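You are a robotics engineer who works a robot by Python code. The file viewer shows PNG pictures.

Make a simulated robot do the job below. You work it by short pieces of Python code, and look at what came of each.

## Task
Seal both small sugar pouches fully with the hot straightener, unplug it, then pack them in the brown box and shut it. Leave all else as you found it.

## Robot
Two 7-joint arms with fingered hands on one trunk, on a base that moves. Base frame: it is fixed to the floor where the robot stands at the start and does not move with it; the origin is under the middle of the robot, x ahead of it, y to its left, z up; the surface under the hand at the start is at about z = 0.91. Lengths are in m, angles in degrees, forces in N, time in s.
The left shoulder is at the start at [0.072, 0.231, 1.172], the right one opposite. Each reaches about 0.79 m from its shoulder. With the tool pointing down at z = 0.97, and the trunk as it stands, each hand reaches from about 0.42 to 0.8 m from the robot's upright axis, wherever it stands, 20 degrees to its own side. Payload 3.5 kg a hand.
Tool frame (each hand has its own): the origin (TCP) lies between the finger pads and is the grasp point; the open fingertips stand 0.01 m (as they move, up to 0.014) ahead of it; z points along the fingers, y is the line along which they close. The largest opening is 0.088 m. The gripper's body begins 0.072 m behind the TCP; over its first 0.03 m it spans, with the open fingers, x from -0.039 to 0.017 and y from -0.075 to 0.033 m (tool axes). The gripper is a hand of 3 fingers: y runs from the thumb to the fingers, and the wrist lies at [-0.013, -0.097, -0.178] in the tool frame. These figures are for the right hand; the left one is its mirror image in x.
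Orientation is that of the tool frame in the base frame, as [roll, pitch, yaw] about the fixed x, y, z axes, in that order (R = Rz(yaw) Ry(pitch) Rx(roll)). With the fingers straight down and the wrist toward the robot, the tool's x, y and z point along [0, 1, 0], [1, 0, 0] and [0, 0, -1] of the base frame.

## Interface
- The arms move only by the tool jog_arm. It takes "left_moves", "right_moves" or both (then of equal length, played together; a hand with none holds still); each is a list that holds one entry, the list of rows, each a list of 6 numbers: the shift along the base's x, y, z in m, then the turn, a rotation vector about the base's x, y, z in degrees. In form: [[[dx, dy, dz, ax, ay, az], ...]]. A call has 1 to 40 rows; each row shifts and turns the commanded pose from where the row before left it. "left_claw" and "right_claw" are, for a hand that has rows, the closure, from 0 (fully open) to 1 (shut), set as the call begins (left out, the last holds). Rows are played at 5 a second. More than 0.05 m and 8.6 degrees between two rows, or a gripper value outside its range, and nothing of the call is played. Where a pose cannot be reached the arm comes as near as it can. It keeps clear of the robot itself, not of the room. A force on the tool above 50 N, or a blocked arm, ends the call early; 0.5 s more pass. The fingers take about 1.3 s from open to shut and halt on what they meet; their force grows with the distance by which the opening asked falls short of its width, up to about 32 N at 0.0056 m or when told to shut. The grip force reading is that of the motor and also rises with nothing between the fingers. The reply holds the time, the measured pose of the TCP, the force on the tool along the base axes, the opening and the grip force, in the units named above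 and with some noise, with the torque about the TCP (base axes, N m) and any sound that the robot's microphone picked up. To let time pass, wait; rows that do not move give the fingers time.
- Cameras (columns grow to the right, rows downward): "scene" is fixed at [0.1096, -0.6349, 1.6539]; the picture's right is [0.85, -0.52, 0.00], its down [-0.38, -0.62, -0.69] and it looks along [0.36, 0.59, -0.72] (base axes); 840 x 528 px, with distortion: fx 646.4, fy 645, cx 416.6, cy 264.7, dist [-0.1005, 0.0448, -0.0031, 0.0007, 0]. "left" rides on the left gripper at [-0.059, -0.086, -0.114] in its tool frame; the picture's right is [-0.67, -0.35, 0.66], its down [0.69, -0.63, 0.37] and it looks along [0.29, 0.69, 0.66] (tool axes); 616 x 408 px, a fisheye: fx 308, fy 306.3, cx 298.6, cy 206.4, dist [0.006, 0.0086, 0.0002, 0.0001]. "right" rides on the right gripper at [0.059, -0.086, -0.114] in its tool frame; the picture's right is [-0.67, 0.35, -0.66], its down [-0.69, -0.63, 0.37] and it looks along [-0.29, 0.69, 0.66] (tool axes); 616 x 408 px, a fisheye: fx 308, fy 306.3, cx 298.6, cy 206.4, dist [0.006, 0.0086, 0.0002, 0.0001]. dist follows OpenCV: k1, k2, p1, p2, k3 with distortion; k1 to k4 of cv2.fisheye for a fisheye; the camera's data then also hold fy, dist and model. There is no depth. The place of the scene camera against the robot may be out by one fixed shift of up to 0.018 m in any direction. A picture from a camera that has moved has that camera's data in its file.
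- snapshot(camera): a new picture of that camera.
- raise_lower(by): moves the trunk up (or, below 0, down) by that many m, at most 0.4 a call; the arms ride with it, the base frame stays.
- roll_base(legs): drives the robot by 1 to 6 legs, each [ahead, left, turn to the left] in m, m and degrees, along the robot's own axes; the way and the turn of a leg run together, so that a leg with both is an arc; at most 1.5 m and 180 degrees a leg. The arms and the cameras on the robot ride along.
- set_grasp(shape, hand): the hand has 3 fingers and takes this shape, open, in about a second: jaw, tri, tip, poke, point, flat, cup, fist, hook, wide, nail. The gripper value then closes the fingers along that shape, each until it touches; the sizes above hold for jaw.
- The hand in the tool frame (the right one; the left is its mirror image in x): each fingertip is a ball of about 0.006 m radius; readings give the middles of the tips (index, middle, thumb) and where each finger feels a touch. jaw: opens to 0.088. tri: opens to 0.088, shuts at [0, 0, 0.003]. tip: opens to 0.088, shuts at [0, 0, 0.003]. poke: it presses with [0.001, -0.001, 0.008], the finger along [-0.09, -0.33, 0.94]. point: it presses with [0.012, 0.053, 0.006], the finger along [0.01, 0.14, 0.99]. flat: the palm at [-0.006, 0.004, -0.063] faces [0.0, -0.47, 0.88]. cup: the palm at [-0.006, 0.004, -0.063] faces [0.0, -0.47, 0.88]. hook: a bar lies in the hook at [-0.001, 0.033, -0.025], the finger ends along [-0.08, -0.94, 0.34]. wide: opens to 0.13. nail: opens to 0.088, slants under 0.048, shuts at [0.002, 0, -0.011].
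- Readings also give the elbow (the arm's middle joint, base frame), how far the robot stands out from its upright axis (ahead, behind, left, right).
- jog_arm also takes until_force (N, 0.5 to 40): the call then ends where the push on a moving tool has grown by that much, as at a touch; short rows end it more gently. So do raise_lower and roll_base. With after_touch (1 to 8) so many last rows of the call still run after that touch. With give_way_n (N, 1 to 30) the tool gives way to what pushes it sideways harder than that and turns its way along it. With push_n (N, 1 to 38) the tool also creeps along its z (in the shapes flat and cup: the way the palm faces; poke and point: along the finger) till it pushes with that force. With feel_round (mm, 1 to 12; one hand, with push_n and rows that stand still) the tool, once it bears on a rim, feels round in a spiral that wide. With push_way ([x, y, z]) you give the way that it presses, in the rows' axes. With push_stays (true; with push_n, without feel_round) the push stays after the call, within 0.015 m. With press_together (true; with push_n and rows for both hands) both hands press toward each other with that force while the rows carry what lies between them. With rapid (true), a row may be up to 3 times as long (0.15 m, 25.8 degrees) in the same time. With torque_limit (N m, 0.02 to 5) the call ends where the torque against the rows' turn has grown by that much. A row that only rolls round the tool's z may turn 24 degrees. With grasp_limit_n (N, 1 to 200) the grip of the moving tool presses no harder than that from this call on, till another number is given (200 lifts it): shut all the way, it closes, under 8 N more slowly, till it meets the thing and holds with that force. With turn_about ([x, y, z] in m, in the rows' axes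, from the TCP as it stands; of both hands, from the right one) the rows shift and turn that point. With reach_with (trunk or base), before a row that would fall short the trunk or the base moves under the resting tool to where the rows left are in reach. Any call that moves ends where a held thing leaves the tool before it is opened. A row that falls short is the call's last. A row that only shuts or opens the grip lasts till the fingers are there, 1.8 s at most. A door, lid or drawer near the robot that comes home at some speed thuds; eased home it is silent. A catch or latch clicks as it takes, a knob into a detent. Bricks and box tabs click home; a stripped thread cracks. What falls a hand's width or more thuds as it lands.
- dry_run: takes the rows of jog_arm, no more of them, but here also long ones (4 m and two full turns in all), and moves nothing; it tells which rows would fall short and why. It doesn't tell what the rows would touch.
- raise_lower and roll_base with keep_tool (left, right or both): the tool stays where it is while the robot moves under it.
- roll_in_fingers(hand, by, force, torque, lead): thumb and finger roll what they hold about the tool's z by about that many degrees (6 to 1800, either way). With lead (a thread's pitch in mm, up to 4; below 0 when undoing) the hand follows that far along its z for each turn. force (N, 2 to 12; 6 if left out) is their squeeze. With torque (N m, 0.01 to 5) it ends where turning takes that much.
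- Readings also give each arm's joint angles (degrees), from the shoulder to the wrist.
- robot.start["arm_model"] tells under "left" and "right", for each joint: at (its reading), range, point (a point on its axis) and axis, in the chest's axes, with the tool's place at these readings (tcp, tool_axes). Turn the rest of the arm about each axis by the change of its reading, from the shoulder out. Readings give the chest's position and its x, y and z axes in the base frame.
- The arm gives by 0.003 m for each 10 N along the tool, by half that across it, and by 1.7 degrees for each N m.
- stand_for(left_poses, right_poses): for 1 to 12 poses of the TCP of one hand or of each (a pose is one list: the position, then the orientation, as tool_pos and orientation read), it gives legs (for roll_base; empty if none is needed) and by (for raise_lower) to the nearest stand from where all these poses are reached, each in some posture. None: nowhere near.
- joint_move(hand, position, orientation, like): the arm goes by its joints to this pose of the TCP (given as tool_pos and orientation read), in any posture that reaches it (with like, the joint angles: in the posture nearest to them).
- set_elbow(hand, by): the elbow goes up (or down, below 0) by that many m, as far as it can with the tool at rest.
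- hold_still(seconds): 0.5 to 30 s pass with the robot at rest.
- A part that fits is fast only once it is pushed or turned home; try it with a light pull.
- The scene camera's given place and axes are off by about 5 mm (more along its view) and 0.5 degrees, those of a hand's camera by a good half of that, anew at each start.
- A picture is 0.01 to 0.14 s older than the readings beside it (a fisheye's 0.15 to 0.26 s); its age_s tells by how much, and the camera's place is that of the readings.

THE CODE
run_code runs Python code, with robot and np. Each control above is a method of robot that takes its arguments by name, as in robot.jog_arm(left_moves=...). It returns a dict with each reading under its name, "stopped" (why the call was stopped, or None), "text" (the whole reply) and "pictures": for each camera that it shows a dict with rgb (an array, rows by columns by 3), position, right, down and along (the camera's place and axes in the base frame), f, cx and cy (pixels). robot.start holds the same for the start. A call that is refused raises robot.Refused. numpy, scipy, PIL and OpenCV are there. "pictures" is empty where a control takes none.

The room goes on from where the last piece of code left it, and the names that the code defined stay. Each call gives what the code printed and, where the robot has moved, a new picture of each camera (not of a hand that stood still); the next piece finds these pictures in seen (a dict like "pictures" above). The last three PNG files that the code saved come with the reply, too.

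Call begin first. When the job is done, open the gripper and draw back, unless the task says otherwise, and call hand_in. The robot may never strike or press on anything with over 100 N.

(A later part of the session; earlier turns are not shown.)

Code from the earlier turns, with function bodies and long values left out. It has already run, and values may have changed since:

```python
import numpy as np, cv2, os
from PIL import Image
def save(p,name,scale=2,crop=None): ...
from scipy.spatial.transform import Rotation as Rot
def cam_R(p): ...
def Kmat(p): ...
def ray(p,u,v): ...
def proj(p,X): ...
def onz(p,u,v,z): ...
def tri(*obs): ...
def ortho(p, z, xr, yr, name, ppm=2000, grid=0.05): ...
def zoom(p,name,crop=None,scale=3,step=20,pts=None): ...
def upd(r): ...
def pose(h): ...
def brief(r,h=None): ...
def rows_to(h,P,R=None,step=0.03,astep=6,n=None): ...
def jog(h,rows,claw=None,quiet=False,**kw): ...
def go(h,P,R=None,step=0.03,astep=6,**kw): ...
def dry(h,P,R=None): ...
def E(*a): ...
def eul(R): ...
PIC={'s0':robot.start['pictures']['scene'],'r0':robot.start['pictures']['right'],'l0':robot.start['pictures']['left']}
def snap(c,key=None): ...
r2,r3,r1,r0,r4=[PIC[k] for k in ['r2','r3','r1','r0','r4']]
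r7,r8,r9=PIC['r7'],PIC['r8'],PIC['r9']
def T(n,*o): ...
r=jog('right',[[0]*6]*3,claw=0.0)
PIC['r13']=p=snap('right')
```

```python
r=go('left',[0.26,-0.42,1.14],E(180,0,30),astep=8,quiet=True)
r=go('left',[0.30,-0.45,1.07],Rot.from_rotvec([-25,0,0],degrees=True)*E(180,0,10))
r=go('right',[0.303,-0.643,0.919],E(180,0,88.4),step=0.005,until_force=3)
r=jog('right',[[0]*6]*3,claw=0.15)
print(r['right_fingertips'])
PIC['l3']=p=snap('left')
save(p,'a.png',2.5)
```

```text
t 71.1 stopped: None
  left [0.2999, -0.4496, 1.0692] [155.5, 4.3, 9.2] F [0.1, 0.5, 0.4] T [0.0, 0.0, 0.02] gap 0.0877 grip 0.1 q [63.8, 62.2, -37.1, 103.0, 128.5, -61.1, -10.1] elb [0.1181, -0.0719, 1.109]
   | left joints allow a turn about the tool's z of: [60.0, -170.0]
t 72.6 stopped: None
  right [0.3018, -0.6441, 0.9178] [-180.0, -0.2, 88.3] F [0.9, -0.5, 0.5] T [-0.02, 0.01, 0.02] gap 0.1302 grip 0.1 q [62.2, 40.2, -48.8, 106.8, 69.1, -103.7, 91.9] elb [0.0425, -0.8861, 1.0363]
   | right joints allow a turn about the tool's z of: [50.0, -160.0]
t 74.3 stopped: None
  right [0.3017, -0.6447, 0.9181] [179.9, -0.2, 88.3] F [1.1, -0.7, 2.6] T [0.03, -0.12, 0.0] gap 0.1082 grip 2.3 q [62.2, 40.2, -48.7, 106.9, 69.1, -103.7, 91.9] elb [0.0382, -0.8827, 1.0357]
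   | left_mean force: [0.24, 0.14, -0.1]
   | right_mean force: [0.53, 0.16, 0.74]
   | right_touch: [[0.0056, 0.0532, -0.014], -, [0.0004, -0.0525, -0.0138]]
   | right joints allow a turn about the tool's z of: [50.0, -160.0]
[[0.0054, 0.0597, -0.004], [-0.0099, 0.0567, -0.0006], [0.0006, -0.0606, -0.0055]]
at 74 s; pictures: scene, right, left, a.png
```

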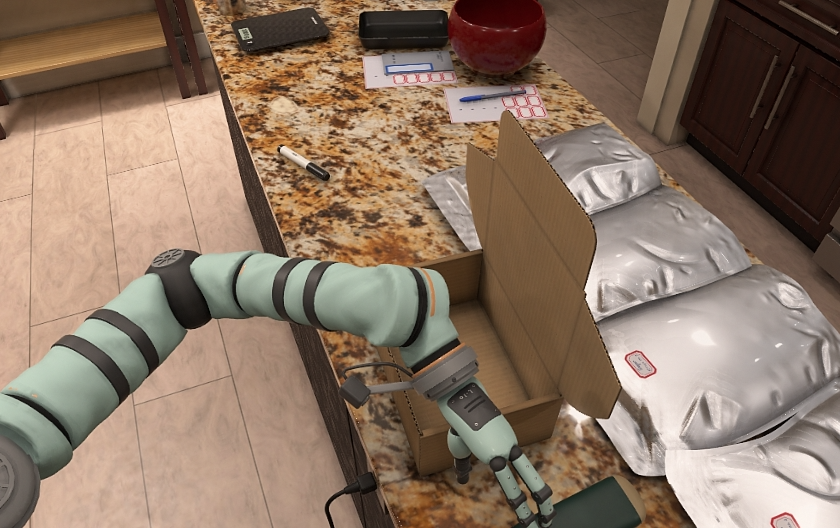

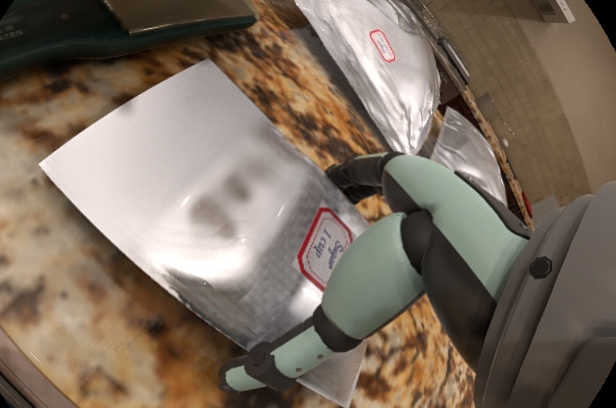

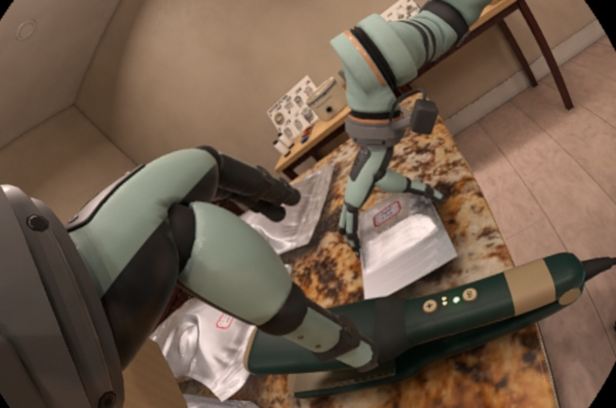

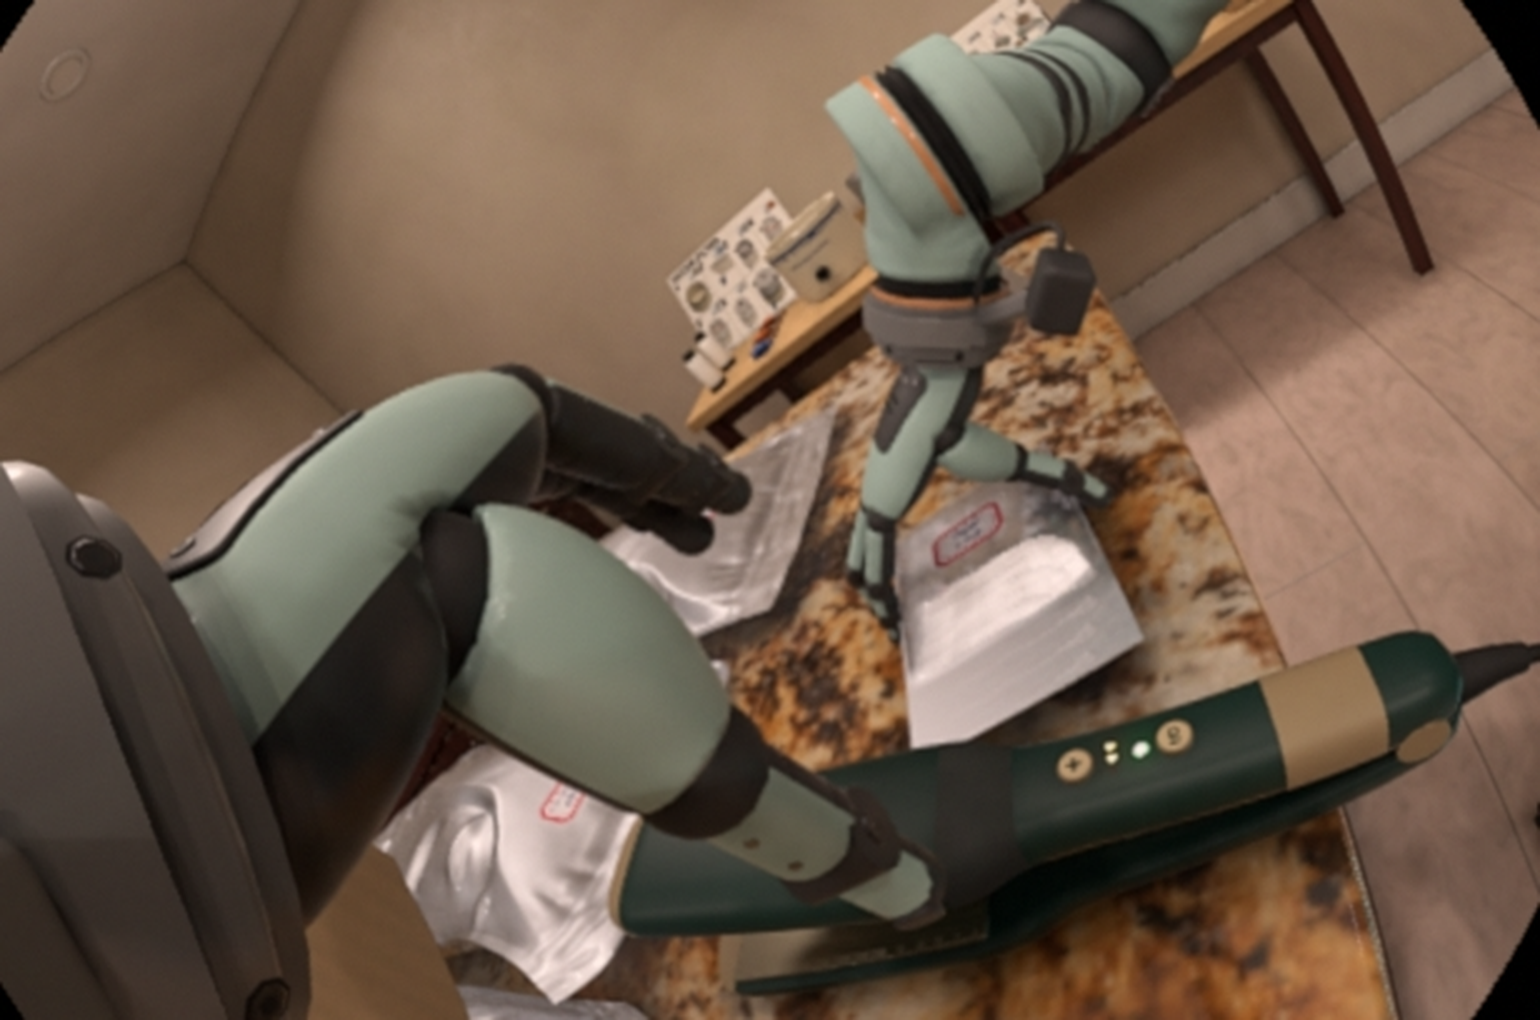

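```python
def plane_view(p,O,A,Bv,ar,br,name,ppm=4000,grid=0.01):
    # picture right = A, picture up = Bv
    O,A,Bv=map(lambda x:np.array(x,float),(O,A,Bv))
    W=int((ar[1]-ar[0])*ppm);H=int((br[1]-br[0])*ppm)
    a=ar[0]+np.arange(W)/ppm;b=br[1]-np.arange(H)/ppm
    X=O+a[None,:,None]*A+b[:,None,None]*Bv
    uv=proj(p,X).astype(np.float32)
    im=cv2.remap(np.ascontiguousarray(p['rgb']),uv[...,0],uv[...,1],cv2.INTER_CUBIC)
    if grid:
        ov=im.copy()
        for x in np.arange(np.ceil(br[0]/grid-1e-6)*grid,br[1],grid):
            r=int((br[1]-x)*ppm);cv2.line(ov,(0,r),(W,r),(0,255,255),1)
            for t in (im,ov): cv2.putText(t,'%d'%round(x*1000),(2,r-2),0,0.45,(0,255,255),1)
        for y in np.arange(np.ceil(ar[0]/grid-1e-6)*grid,ar[1],grid):
            c=int((y-ar[0])*ppm);cv2.line(ov,(c,0),(c,H),(0,255,255),1)
            for t in (im,ov): cv2.putText(t,'%d'%round(y*1000),(c+2,14),0,0.45,(0,255,255),1)
        im=cv2.addWeighted(im,0.7,ov,0.3,0)
    if name: Image.fromarray(im).save(name)
    return im
P,R=pose('right')
plane_view(PIC['l3'],P+R.apply([0.004,0,0]),R.apply([0,1,0]),R.apply([0,0,-1]),(-0.14,0.1),(-0.02,0.2),'a.png',ppm=5000)
```

```text
at 74 s; pictures: a.png
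```

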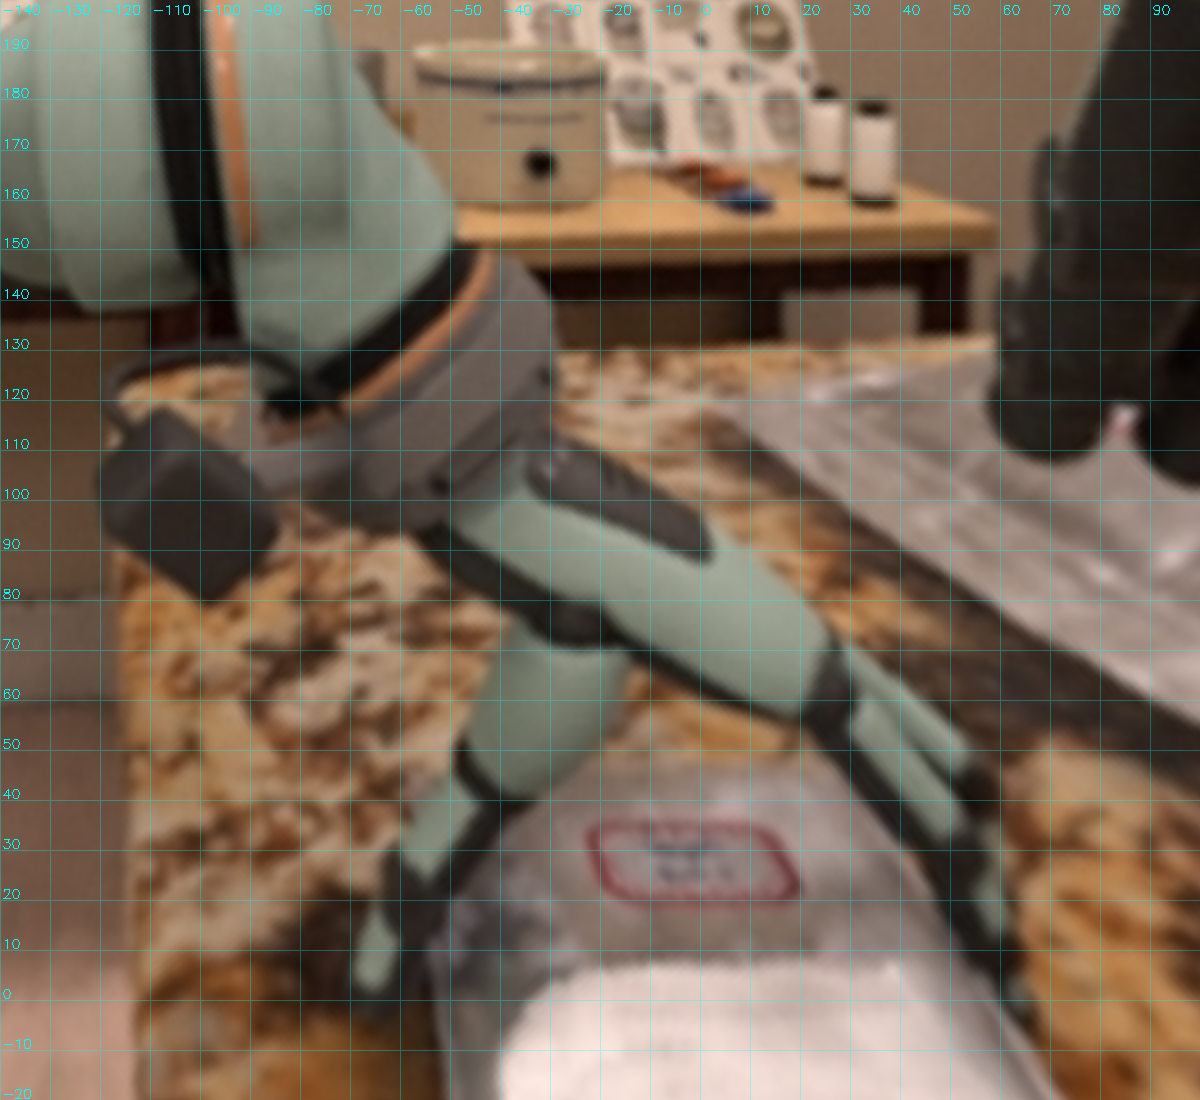

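```python
print('rflap outer top',tri((r1,277,149),(r9,472,108),(r0,476,10)))
r=go('left',[0.33,-0.42,1.12],E(180,0,30),claw=0.9,quiet=True)
r=jog('right',[[0,0,0.0005,0,0,0]]+[[0]*6]*3,claw=0.3,grasp_limit_n=4)
print(r['right_fingertips'])
P0,R0=pose('right')
ang=-8.3
uu=np.array([np.cos(np.radians(ang)),np.sin(np.radians(ang)),0]);vv=np.array([-uu[1],uu[0],0])
PN=np.array([0.3905,-0.5125,0.923])   # middle of the plate's near edge
tgt=PN+vv*(-0.02-0.1045);tgt[2]=0.919
print(tgt)
r=go('right',tgt,E(180,0,88.4-7.0),step=0.006,astep=1)
print(r['right_fingertips'])
PIC['r14']=p=snap('right')
plane_view(p,[PN[0],PN[1],0.930],-vv,uu,(-0.06,0.18),(-0.09,0.09),'a.png',ppm=5000)
```

```text
rflap outer top (array([ 0.4412, -0.4431,  1.1397]), [[0.2, 0.4], [0.5, -0.4], [-1.1, -0.1]])
t 77.0 stopped: None
  right [0.3022, -0.6437, 0.9187] [179.9, -0.2, 88.3] F [1.8, -0.1, 3.2] T [0.01, -0.09, -0.01] gap 0.1062 grip 4.0 q [62.3, 40.3, -48.7, 107.0, 69.2, -103.9, 92.0] elb [0.0406, -0.8826, 1.0367]
   | left_mean force: [-0.23, 0.15, -0.13]
   | right_mean force: [1.26, 0.17, 1.95]
   | right_touch: [[0.0063, 0.0529, -0.0133], -, [-0.0004, -0.0522, -0.0136]]
   | right joints allow a turn about the tool's z of: [50.0, -160.0]
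[[0.0062, 0.0604, -0.0036], [-0.0094, 0.0558, 0.0003], [0.0003, -0.0597, -0.005]]
[ 0.3725 -0.6357  0.919 ]
t 79.8 stopped: None
  right [0.3732, -0.6355, 0.9174] [-179.7, 0.2, 81.9] F [-2.0, -1.5, 4.2] T [-0.02, -0.08, 0.0] gap 0.1063 grip 4.2 q [69.2, 31.3, -49.3, 86.2, 65.3, -99.6, 88.2] elb [0.0733, -0.8361, 1.0499]
   | right_touch: [[0.0058, 0.0523, -0.0142], -, [0.0004, -0.0536, -0.0139]]
   | right joints allow a turn about the tool's z of: [90.0, -100.0]
[[0.0049, 0.0592, -0.0035], [-0.0094, 0.0558, 0.0003], [0.0003, -0.0597, -0.005]]
at 80 s; pictures: scene, right, left, a.png
```

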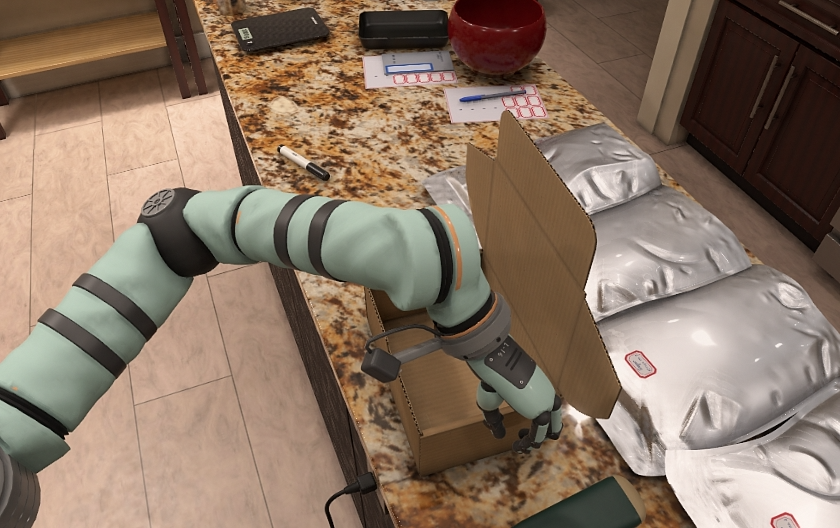

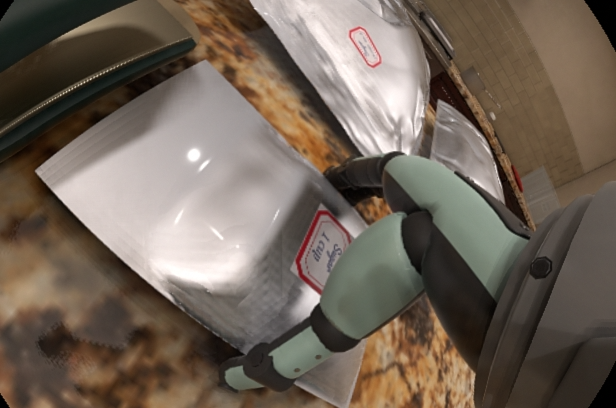

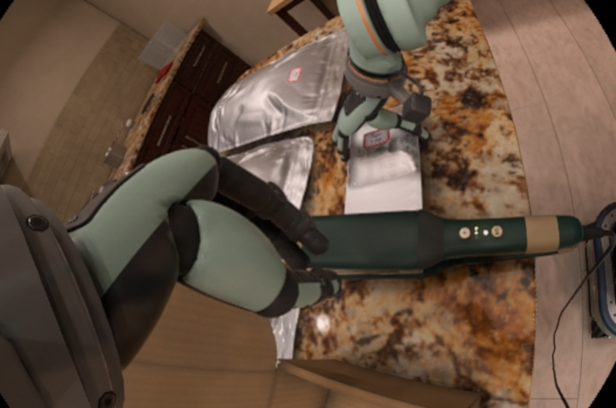

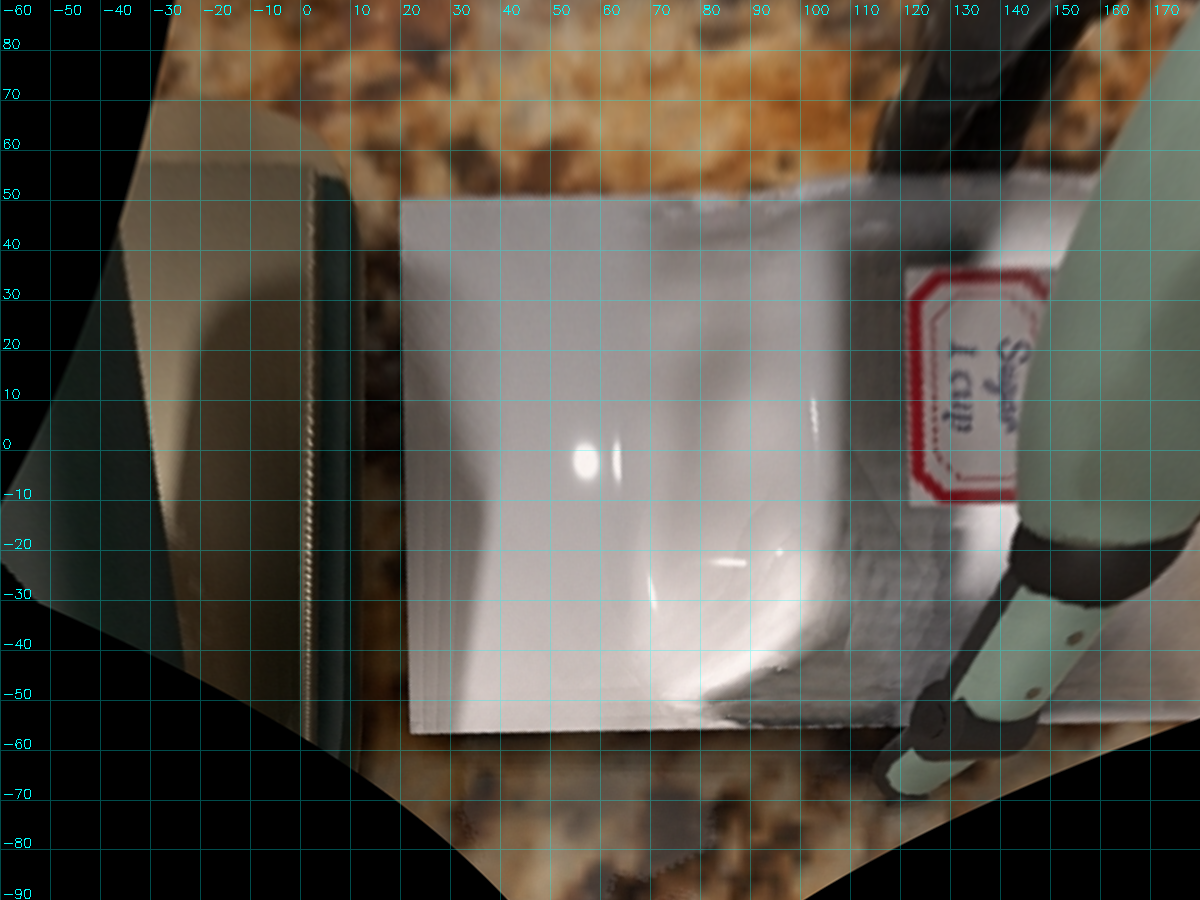

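```python
from scipy.optimize import least_squares
PIC['l4']=seen['left'];PIC['s2']=seen['scene']
ZC=0.910
def rays(p,uv):
    uv=np.asarray(uv,float)
    if p['model']=='fisheye':
        x=(uv[:,0]-p['cx'])/p['f'];y=(uv[:,1]-p['cy'])/p['fy'];td=np.hypot(x,y);k=p['dist'];t=td.copy()
        for _ in range(20): t=td/(1+k[0]*t**2+k[1]*t**4+k[2]*t**6+k[3]*t**8)
        return np.c_[np.sin(t)*x/td,np.sin(t)*y/td,np.cos(t)]
    q=cv2.undistortPoints(uv[:,None,:],Kmat(p),np.array(p['dist']))[:,0]
    d=np.c_[q,np.ones(len(q))];return d/np.linalg.norm(d,axis=1)[:,None]
XR=(0.1,0.75);YR=(-1.12,0.4);PPM=1500
sift=cv2.SIFT_create(contrastThreshold=0.02)
def feats(p):
    im=ortho(p,ZC,XR,YR,None,ppm=PPM,grid=0)
    hsv=cv2.cvtColor(cv2.GaussianBlur(im,(0,0),4),cv2.COLOR_RGB2HSV)
    m=((hsv[...,0]>5)&(hsv[...,0]<22)&(hsv[...,1]>60)&(hsv[...,2]>40)).astype(np.uint8)
    m=cv2.morphologyEx(m,cv2.MORPH_CLOSE,np.ones((15,15),np.uint8));m=cv2.erode(m,np.ones((9,9),np.uint8))
    g=cv2.cvtColor(im,cv2.COLOR_RGB2GRAY)
    kp,de=sift.detectAndCompute(g,m)
    if not kp: return None
    xy=np.array([[XR[1]-k.pt[1]/PPM,YR[1]-k.pt[0]/PPM] for k in kp])
    ok=(xy@np.array([0.9885,-0.151])>0.29)
    X=np.c_[xy,np.full(len(xy),ZC)];uv=proj(p,X)
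    ok&=(uv[:,0]>5)&(uv[:,1]>5)&(uv[:,0]<p['rgb'].shape[1]-5)&(uv[:,1]<p['rgb'].shape[0]-5)
    return dict(xy=xy[ok],de=de[ok],d=rays(p,uv[ok]))
def match(a,b,gate=0.02):
    if a is None or b is None or len(a['xy'])<8 or len(b['xy'])<8: return None
    D=np.linalg.norm(a['xy'][:,None]-b['xy'][None],axis=2)
    S=np.sqrt(np.maximum((a['de']**2).sum(1)[:,None]+(b['de']**2).sum(1)[None]-2*a['de']@b['de'].T,0))
    S2=np.where(D<gate*2,S,1e4);j=S2.argmin(1);srt=np.sort(S2,1)
    ok=(srt[:,0]<0.7*srt[:,1])&(srt[:,0]<260)&(D[np.arange(len(j)),j]<gate)
    i=np.where(ok)[0];j=j[ok]
    if len(i)<8: return None
    M,inl=cv2.estimateAffine2D(a['xy'][i]*1000,b['xy'][j]*1000,ransacReprojThreshold=1.2)
    if M is None or inl.sum()<8: return None
    inl=inl.ravel()>0
    return i[inl],j[inl]
keys=[k for k in PIC if k not in('r5','s0','s2')]
FE={k:feats(PIC[k]) for k in keys}
print({k:(0 if f is None else len(f['xy'])) for k,f in FE.items()})
MT={}
for ia,a in enumerate(keys):
    for b in keys[ia+1:]:
        m=match(FE[a],FE[b],0.03 if 's' in (a[0],b[0]) else 0.015)
        if m is not None: MT[a,b]=m
print({k:len(v[0]) for k,v in MT.items()})
```

```text
{'r0': 907, 'l0': 834, 'r1': 1255, 'r2': 1480, 'r3': 1078, 'l1': 1389, 'r4': 1148, 'r6': 1464, 'l2': 1634, 'r7': 710, 'r8': 652, 'r9': 488, 's1': 4033, 'r10': 886, 'r11': 603, 'r12': 709, 'r13': 719, 'l3': 545, 'r14': 442, 'l4': 940}
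{('r0', 'r1'): 315, ('r0', 'r2'): 88, ('r0', 'r3'): 55, ('r0', 'r4'): 65, ('r0', 'r6'): 78, ('r0', 'l2'): 115, ('r0', 'r7'): 30, ('r0', 'r8'): 19, ('r0', 'r9'): 9, ('r0', 's1'): 169, ('r0', 'r10'): 34, ('r0', 'r13'): 16, ('r0', 'l3'): 40, ('r0', 'r14'): 51, ('r0', 'l4'): 119, ('l0', 'l1'): 156, ('l0', 's1'): 171, ('r1', 'r2'): 163, ('r1', 'r3'): 72, ('r1', 'l1'): 18, ('r1', 'r4'): 105, ('r1', 'r6'): 132, ('r1', 'l2'): 118, ('r1', 'r7'): 47, ('r1', 'r8'): 55, ('r1', 'r9'): 40, ('r1', 's1'): 150, ('r1', 'r10'): 84, ('r1', 'r11'): 75, ('r1', 'r12'): 59, ('r1', 'r13'): 81, ('r1', 'l3'): 20, ('r1', 'r14'): 70, ('r1', 'l4'): 138, ('r2', 'r3'): 321, ('r2', 'r4'): 419, ('r2', 'r6'): 512, ('r2', 'l2'): 306, ('r2', 'r7'): 155, ('r2', 'r8'): 130, ('r2', 'r9'): 72, ('r2', 's1'): 14, ('r2', 'r10'): 278, ('r2', 'r11'): 206, ('r2', 'r12'): 193, ('r2', 'r13'): 232, ('r2', 'l3'): 99, ('r2', 'r14'): 78, ('r2', 'l4'): 125, ('r3', 'r4'): 252, ('r3', 'r6'): 416, ('r3', 'l2'): 264, ('r3', 'r7'): 55, ('r3', 'r8'): 36, ('r3', 'r9'): 34, ('r3', 's1'): 15, ('r3', 'r10'): 93, ('r3', 'r11'): 59, ('r3', 'r12'): 69, ('r3', 'r13'): 59, ('r3', 'l3'): 73, ('r3', 'r14'): 20, ('r3', 'l4'): 128, ('l1', 'l2'): 27, ('l1', 's1'): 318, ('r4', 'r6'): 551, ('r4', 'l2'): 305, ('r4', 'r7'): 8, ('r4', 'r10'): 129, ('r4', 'r11'): 87, ('r4', 'r12'): 97, ('r4', 'r13'): 100, ('r4', 'l3'): 29, ('r4', 'r14'): 93, ('r4', 'l4'): 87, ('r6', 'l2'): 445, ('r6', 'r7'): 89, ('r6', 'r8'): 59, ('r6', 'r9'): 42, ('r6', 'r10'): 203, ('r6', 'r11'): 131, ('r6', 'r12'): 113, ('r6', 'r13'): 143, ('r6', 'l3'): 78, ('r6', 'r14'): 78, ('r6', 'l4'): 151, ('l2', 'r7'): 37, ('l2', 'r8'): 18, ('l2', 'r9'): 20, ('l2', 's1'): 84, ('l2', 'r10'): 91, ('l2', 'r11'): 35, ('l2', 'r12'): 41, ('l2', 'r13'): 39, ('l2', 'l3'): 104, ('l2', 'r14'): 36, ('l2',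 'l4'): 174, ('r7', 'r8'): 214, ('r7', 'r9'): 92, ('r7', 's1'): 19, ('r7', 'r10'): 138, ('r7', 'r11'): 82, ('r7', 'r12'): 97, ('r7', 'r13'): 111, ('r7', 'l3'): 31, ('r7', 'r14'): 20, ('r7', 'l4'): 13, ('r8', 'r9'): 59, ('r8', 's1'): 18, ('r8', 'r10'): 129, ('r8', 'r11'): 95, ('r8', 'r12'): 91, ('r8', 'r13'): 104, ('r8', 'l3'): 26, ('r8', 'r14'): 14, ('r9', 's1'): 18, ('r9', 'r10'): 67, ('r9', 'r11'): 55, ('r9', 'r12'): 46, ('r9', 'r13'): 60, ('r9', 'l3'): 13, ('r9', 'r14'): 12, ('r9', 'l4'): 20, ('s1', 'r12'): 8, ('s1', 'r14'): 9, ('s1', 'l4'): 84, ('r10', 'r11'): 268, ('r10', 'r12'): 295, ('r10', 'r13'): 319, ('r10', 'l3'): 43, ('r10', 'r14'): 86, ('r10', 'l4'): 22, ('r11', 'r12'): 336, ('r11', 'r13'): 352, ('r11', 'l3'): 13, ('r11', 'r14'): 46, ('r11', 'l4'): 16, ('r12', 'r13'): 406, ('r12', 'l3'): 12, ('r12', 'r14'): 64, ('r12', 'l4'): 16, ('r13', 'l3'): 21, ('r13', 'r14'): 60, ('r13', 'l4'): 17, ('l3', 'l4'): 74, ('r14', 'l4'): 10}
at 80 s; pictures: none, as the robot has not moved
```

```python
from scipy.sparse import lil_matrix
rng=np.random.default_rng(0)
cams='rls';hk=[k for k in keys if k[0]!='s']
def corr_pose(p,he,dn=None):
    R=cam_R(p);U,_,Vt=np.linalg.svd(R);R=U@Vt
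    C=p['position']+R@he[:3];R=R@Rot.from_rotvec(he[3:]).as_matrix()
    if dn is not None:
        C=C+dn[:3];R=Rot.from_rotvec(dn[3:]).as_matrix()@R
    return C,R
SUB={k:(v[0][s],v[1][s]) for k,v in MT.items() for s in [rng.permutation(len(v[0]))[:40]]}
def unpack(x):
    he={c:x[6*i:6*i+6] for i,c in enumerate(cams)}
    dn={k:x[18+6*i:24+6*i] for i,k in enumerate(hk)}
    return he,dn
def res(x):
    he,dn=unpack(x);PS={k:corr_pose(PIC[k],he[k[0]],dn.get(k)) for k in keys};out=[]
    for (a,b),(i,j) in SUB.items():
        Xs=[];sg=0
        for k,ii in((a,i),(b,j)):
            C,R=PS[k];d=FE[k]['d'][ii]@R.T;t=(ZC-C[2])/d[:,2];Xs.append(C[:2]+d[:,:2]*t[:,None]);sg=sg+(t/np.abs(d[:,2])/PIC[k]['f']*0.4)**2
        out.append(((Xs[0]-Xs[1])/np.sqrt(sg+1e-4**2)[:,None]).ravel())
    for c in cams:
        out.append(he[c]/np.r_[[0.003 if c!='s' else 0.015]*3,[np.radians(0.3 if c!='s' else 0.6)]*3])
    for k in hk: out.append(dn[k]/np.r_[[0.0008]*3,[np.radians(0.15)]*3])
    return np.concatenate(out)
sol=least_squares(res,np.zeros(18+6*len(hk)),loss='soft_l1',f_scale=2,x_scale=0.001,max_nfev=25)
HE,DN=unpack(sol.x)
print('rms',np.sqrt(np.mean(sol.fun**2)),np.median(np.abs(sol.fun)))
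for c in cams: print(c,HE[c][:3]*1000,np.degrees(HE[c][3:]))
for k in hk: print(k,np.round(DN[k][:3]*1000,1),np.round(np.degrees(DN[k][3:]),2))
def fix(p,c,dn=None):
    if p.get('fixed'): return p
    C,R=corr_pose(p,HE[c[0]],dn);q=dict(p);q.update(position=C,right=R[:,0],down=R[:,1],along=R[:,2],fixed=True);return q
CP={k:fix(PIC[k],k,DN.get(k)) for k in PIC}
r0,r1,r2,r3,r4,r7,r8,r9,s1,l0,l1=[CP[k] for k in 'r0 r1 r2 r3 r4 r7 r8 r9 s1 l0 l1'.split()]
print('plate back near',tri((r7,170,114),(r8,162.5,135.5),(r9,234,207),(r3,210.8,55.3),(r2,16.5,177)))
print('plate front near',tri((r7,265.5,197.5),(r8,259,221),(r3,256.5,54),(r2,71.5,117.5)))
print('p1 mouth near',tri((r2,11.3,244.5),(r3,189.5,78.5),(r1,168.5,373),(r7,80,86.5),(r9,148.3,185.5)))
print('p1 mouth far',tri((r2,51.5,171.5),(r3,236.5,67.5),(r1,211,310),(r7,181.5,157.5),(r9,257,252)))
print('label centre',tri((r7,50.5,221.5),(r9,175.5,341),(r2,104.5,241),(r3,259,119.5)))
```

```text
rms 0.3013477023342632 0.15256651787418254
r [ 1.3975 -1.5897  0.8794] [ 0.1603  0.0712 -0.2382]
l [-2.4582 -0.2109  3.3975] [-0.2678 -0.0206 -0.3078]
s [-7.1269 -2.3977 -2.195 ] [ 0.2508 -0.3773 -0.2713]
r0 [-0.2 -0.   0.2] [0.02 0.08 0.03]
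l0 [-0.1 -0.8  0. ] [-0.03 -0.04  0.08]
r1 [-0.3  0.1 -1.4] [ 0.03 -0.03  0.  ]
r2 [ 0.7 -1.2  1.1] [ 0.23 -0.01 -0.01]
r3 [-0.4  0.4 -0.9] [-0.08 -0.15  0.03]
l1 [ 0.5 -0.1 -1.6] [ 0.01 -0.02  0.03]
r4 [-1.8 -0.4  0.6] [0.09 0.09 0.09]
r6 [0.8 0.  0.4] [-0.02  0.    0.01]
l2 [-0.5  0.8  0.4] [-0.07 -0.01 -0.02]
r7 [-0.4  0.8 -0.3] [0.05 0.11 0.07]
r8 [ 0.8 -1.4 -0.7] [ 0.06 -0.06 -0.04]
r9 [-0.1 -0.7 -0.1] [-0.04 -0.11 -0.1 ]
r10 [-0.3  0.4  2.5] [-0.   -0.01 -0.07]
r11 [ 1.1  1.2 -0.7] [ 0.04 -0.05 -0.04]
r12 [ 0.1 -0.3  0.1] [-0.09 -0.05 -0.03]
r13 [1.2 0.4 0.4] [ 0.01  0.02 -0.06]
l3 [-0.4 -1.6  0.4] [ 0.03 -0.05  0.06]
r14 [-1.9  0.5 -0.8] [0.03 0.05 0.16]
l4 [0.4 1.5 0.9] [ 0.05  0.04 -0.05]
plate back near (array([ 0.3314, -0.5032,  0.9282]), [[0.4, -0.2], [0.5, -0.1], [0.2, 0.6], [-0.2, -0.3], [0.2, 1.0]])
plate front near (array([ 0.4493, -0.5178,  0.9249]), [[1.5, -0.6], [0.4, -0.2], [0.0, 0.6], [-0.4, 0.7]])
p1 mouth near (array([ 0.256 , -0.5383,  0.932 ]), [[-0.8, -0.5], [-0.2, -0.3], [0.2, 1.3], [0.0, 0.8], [0.9, 1.2]])
p1 mouth far (array([ 0.3605, -0.5406,  0.9327]), [[0.2, -0.3], [0.0, -0.3], [-0.9, 0.8], [0.1, 0.4], [0.9, 0.5]])
label centre (array([ 0.3059, -0.6428,  0.9457]), [[0.2, -0.8], [1.4, 0.1], [0.0, 0.5], [-0.1, 0.3]])
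at 80 s; pictures: none, as the robot has not moved
```

```python
# map of counter features for refining later pictures
MAPxy=[];MAPde=[]
for k in keys:
    used=set()
    for (a,b),(i,j) in MT.items():
        if a==k: used|=set(i.tolist())
        if b==k: used|=set(j.tolist())
    ii=np.array(sorted(used),int)
    p=CP[k];d=FE[k]['d'][ii]@cam_R(p).T;t=(ZC-p['position'][2])/d[:,2]
    MAPxy.append(p['position'][:2]+d[:,:2]*t[:,None]);MAPde.append(FE[k]['de'][ii])
def loc(p,c,verbose=True):
    q=fix(p,c)
    if c[0]=='s': return q
    f=feats(q);Xs=[];ds=[]
    for xy,de in zip(MAPxy,MAPde):
        m=match(f,dict(xy=xy,de=de),0.01)
        if m is not None: Xs.append(xy[m[1]]);ds.append(f['d'][m[0]])
    if not Xs:
        if verbose: print('loc: no matches')
        return q
    X=np.concatenate(Xs);d=np.concatenate(ds);X=np.c_[X,np.full(len(X),ZC)]
    w=min(1,np.sqrt(150/len(X)))
    def rs(x):
        C,R=corr_pose(q,np.zeros(6),x);e=(X-C)@R;e/=np.linalg.norm(e,axis=1)[:,None]
        return np.r_[((e-d)*q['f']/0.5*w).ravel(),x[:3]/0.001,x[3:]/np.radians(0.15)]
    s=least_squares(rs,np.zeros(6),loss='soft_l1',x_scale=0.001)
    C,R=corr_pose(q,np.zeros(6),s.x)
    if verbose: print('loc',len(X),np.round(s.x[:3]*1000,1),np.round(np.degrees(s.x[3:]),2))
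    q=dict(q);q.update(position=C,right=R[:,0],down=R[:,1],along=R[:,2]);return q
def look(c,key=None,refine=True):
    p=snap(c,key);q=loc(p,c) if refine else fix(p,c)
    if key: CP[key]=q
    return q
ang=-7.1
uu=np.array([np.cos(np.radians(ang)),np.sin(np.radians(ang)),0]);vv=np.array([-uu[1],uu[0],0])
PN=np.array([0.3904,-0.5105,0.9265])
def uvz(X): X=np.array(X)-PN;return np.round(np.array([X@uu,X@vv,X[2]+PN[2]])*1000,1)
p=CP['r14']
a=plane_view(p,[PN[0],PN[1],0.933],-vv,uu,(-0.04,0.10),(-0.08,0.08),None,ppm=5000)
b=plane_view(p,[PN[0],PN[1],0.9255],-vv,uu,(-0.04,0.10),(-0.08,0.08),None,ppm=5000)
Image.fromarray(np.hstack([a,b])).save('a.png')
zoom(CP['l4'],'b.png',(290,110,490,290),6)
```

```text
at 80 s; pictures: a.png, b.png
```

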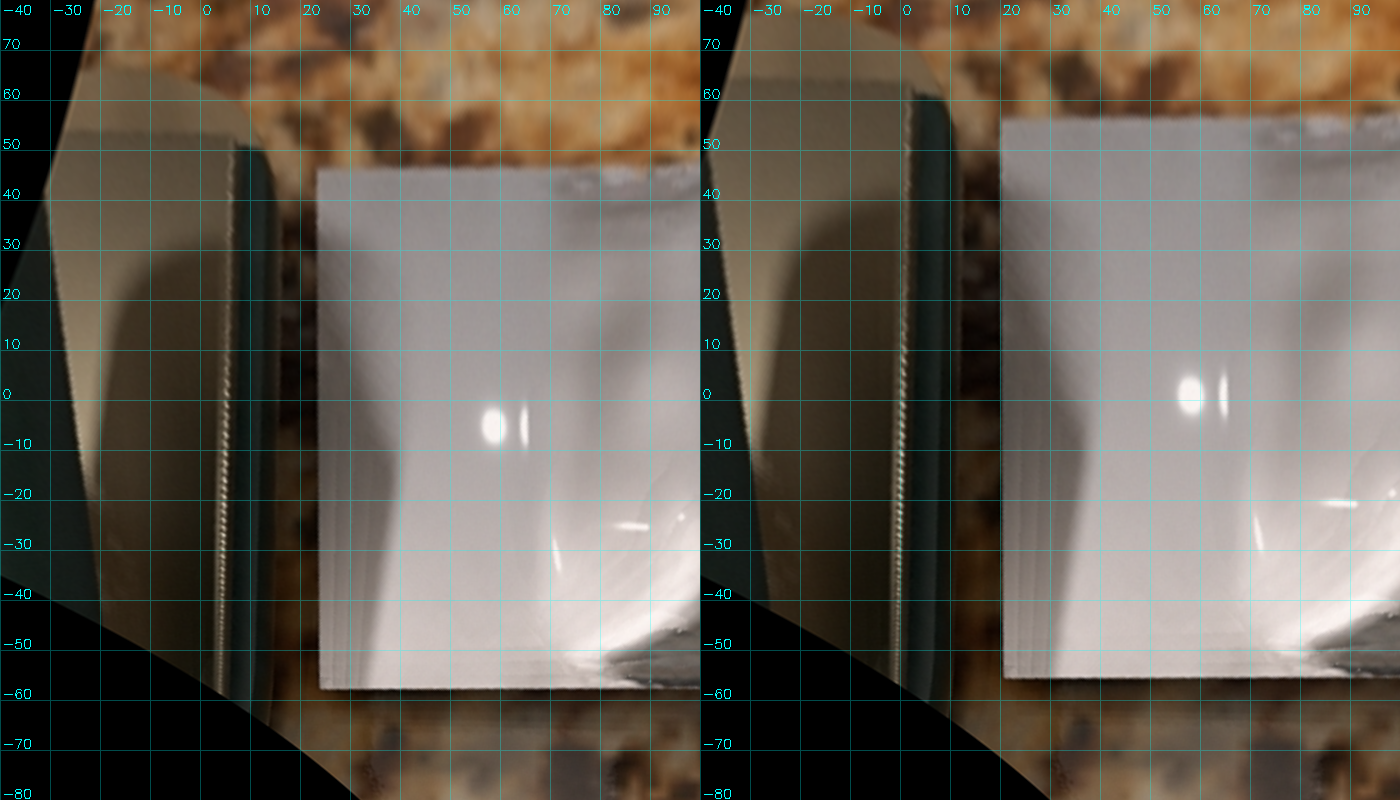

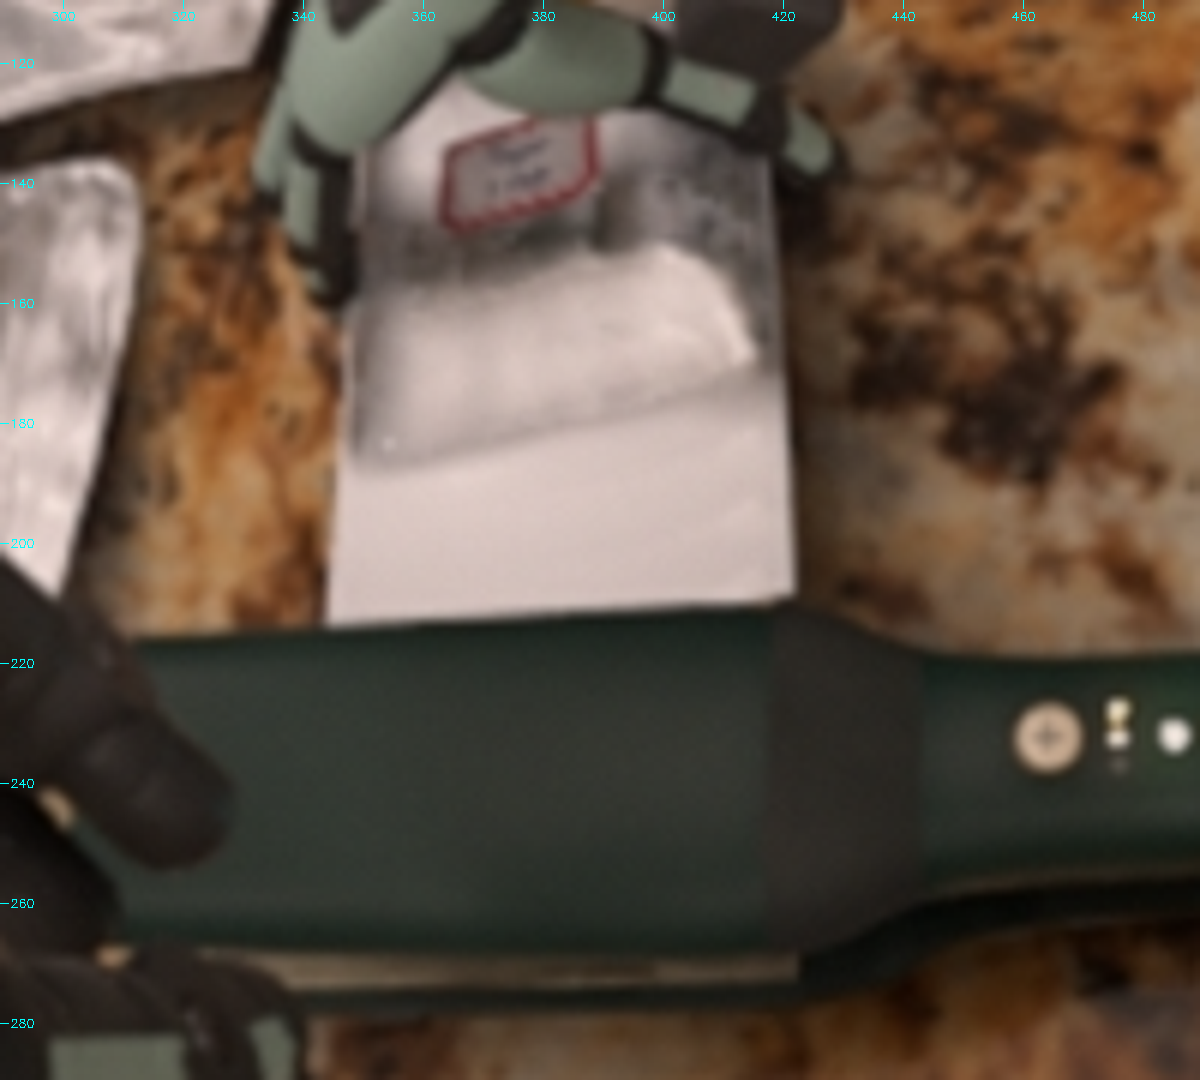

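```python
ang=-7.9
uu=np.array([np.cos(np.radians(ang)),np.sin(np.radians(ang)),0]);vv=np.array([-uu[1],uu[0],0])
PN=np.array([0.3912,-0.5116,0.9265])
r=jog('right',[np.r_[uu*0.0021,0,0,-0.45]]*2,quiet=True)
r=jog('right',[np.r_[vv*0.004,0,0,0]]*8,until_force=5)
def view_plate(p,name,z=0.932):
    a=plane_view(p,[PN[0],PN[1],z],-vv,uu,(-0.05,0.09),(-0.08,0.08),None,ppm=5000)
    b=plane_view(p,[PN[0],PN[1],0.9255],-vv,uu,(-0.05,0.09),(-0.08,0.08),None,ppm=5000)
    Image.fromarray(np.hstack([a,b])).save(name)
p=look('right','r15');view_plate(p,'a.png')
```

```text
t 82.4 stopped: None
  right [0.3809, -0.6032, 0.9188] [-180.0, 0.0, 80.9] F [-0.2, -1.4, 1.5] T [0.0, -0.06, 0.0] gap 0.1063 grip 4.4 q [71.8, 26.0, -50.3, 81.5, 63.8, -100.7, 90.8] elb [0.0854, -0.8086, 1.0499]
   | right_touch: [[0.0069, 0.0532, -0.0131], -, [-0.0011, -0.0515, -0.0129]]
   | right joints allow a turn about the tool's z of: [70.0, -100.0]
loc 646 [ 0.2 -2.7 -1. ] [ 0.   -0.01 -0.03]
at 82 s; pictures: scene, right, a.png
```

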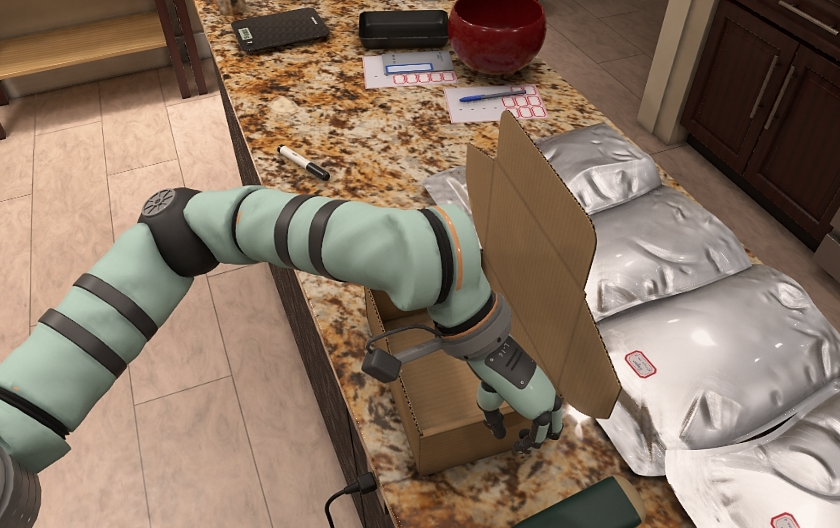

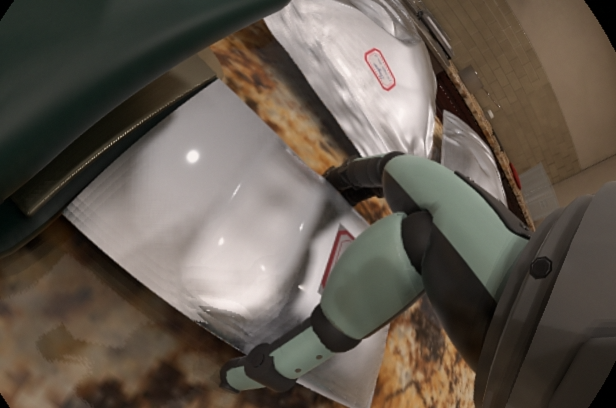

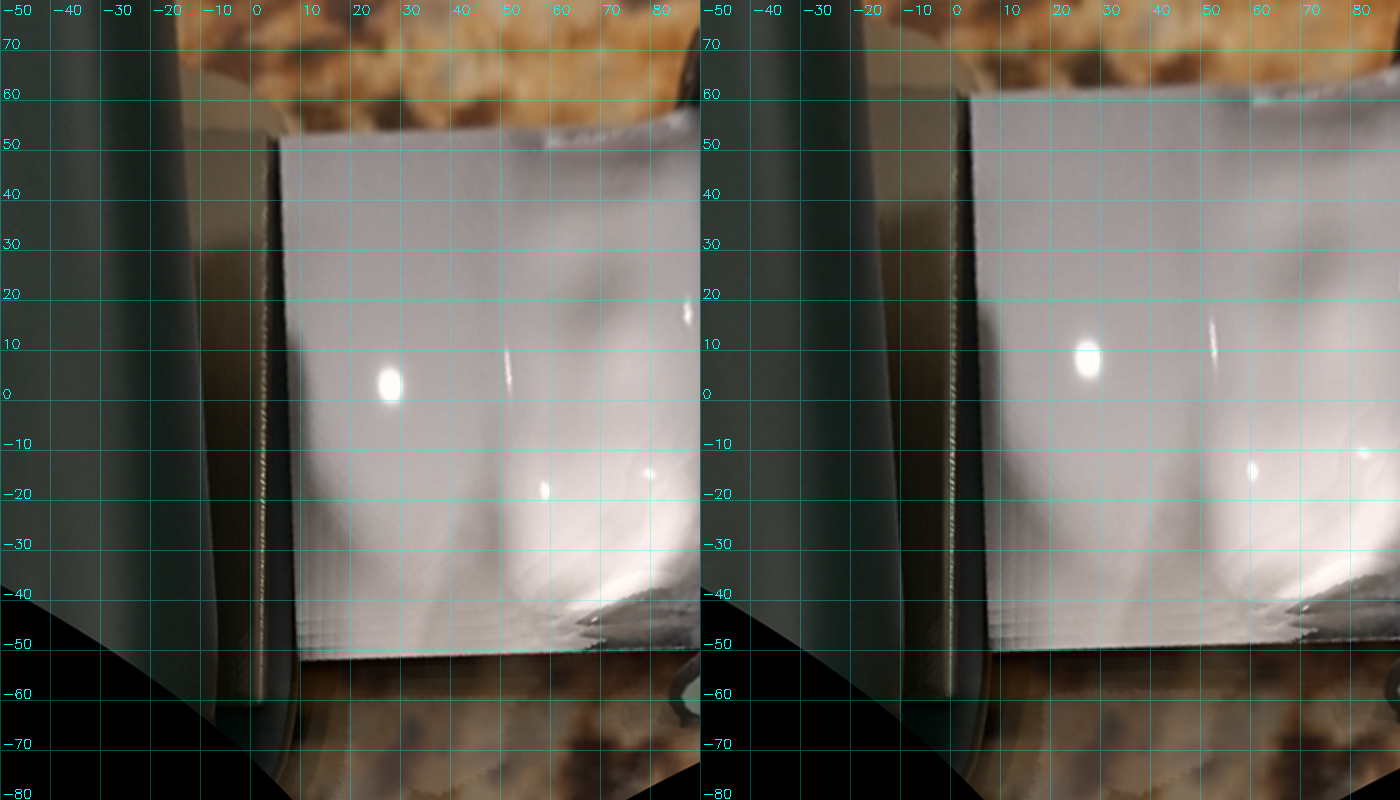

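```python
r=jog('right',[[0]*6]*4)
r=jog('right',[np.r_[-vv*0.003,0,0,0]]*4+[[0]*6]*3)
p=look('right','r16');view_plate(p,'a.png')
```

```text
t 83.3 stopped: None
  right [0.3809, -0.6032, 0.9189] [-180.0, 0.0, 80.9] F [0.5, -0.8, 2.4] T [0.0, -0.06, -0.02] gap 0.1063 grip 3.9 q [71.8, 26.1, -50.3, 81.6, 63.8, -100.7, 90.8] elb [0.0854, -0.8086, 1.0499]
   | left_mean force: [0.02, -0.06, -0.18]
   | right_mean force: [-0.46, -1.68, 2.46]
   | right_touch: [[0.0061, 0.0524, -0.0136], -, [-0.001, -0.052, -0.0132]]
   | right joints allow a turn about the tool's z of: [70.0, -100.0]
t 84.8 stopped: None
  right [0.3804, -0.6136, 0.9195] [-180.0, 0.0, 81.0] F [1.4, 1.5, 4.0] T [-0.01, -0.05, 0.03] gap 0.1065 grip 3.5 q [70.9, 27.6, -49.9, 83.0, 64.1, -100.4, 90.0] elb [0.0832, -0.8186, 1.0486]
   | left_mean force: [-0.15, -0.33, -0.17]
   | right_mean force: [0.16, 1.75, 2.53]
   | right_touch: [[0.0061, 0.0522, -0.0137], -, [0.0, -0.0527, -0.013]]
   | right joints allow a turn about the tool's z of: [80.0, -100.0]
loc 652 [ 1.3  0.1 -0.8] [-0.03 -0.04 -0.01]
at 85 s; pictures: scene, right, a.png
```

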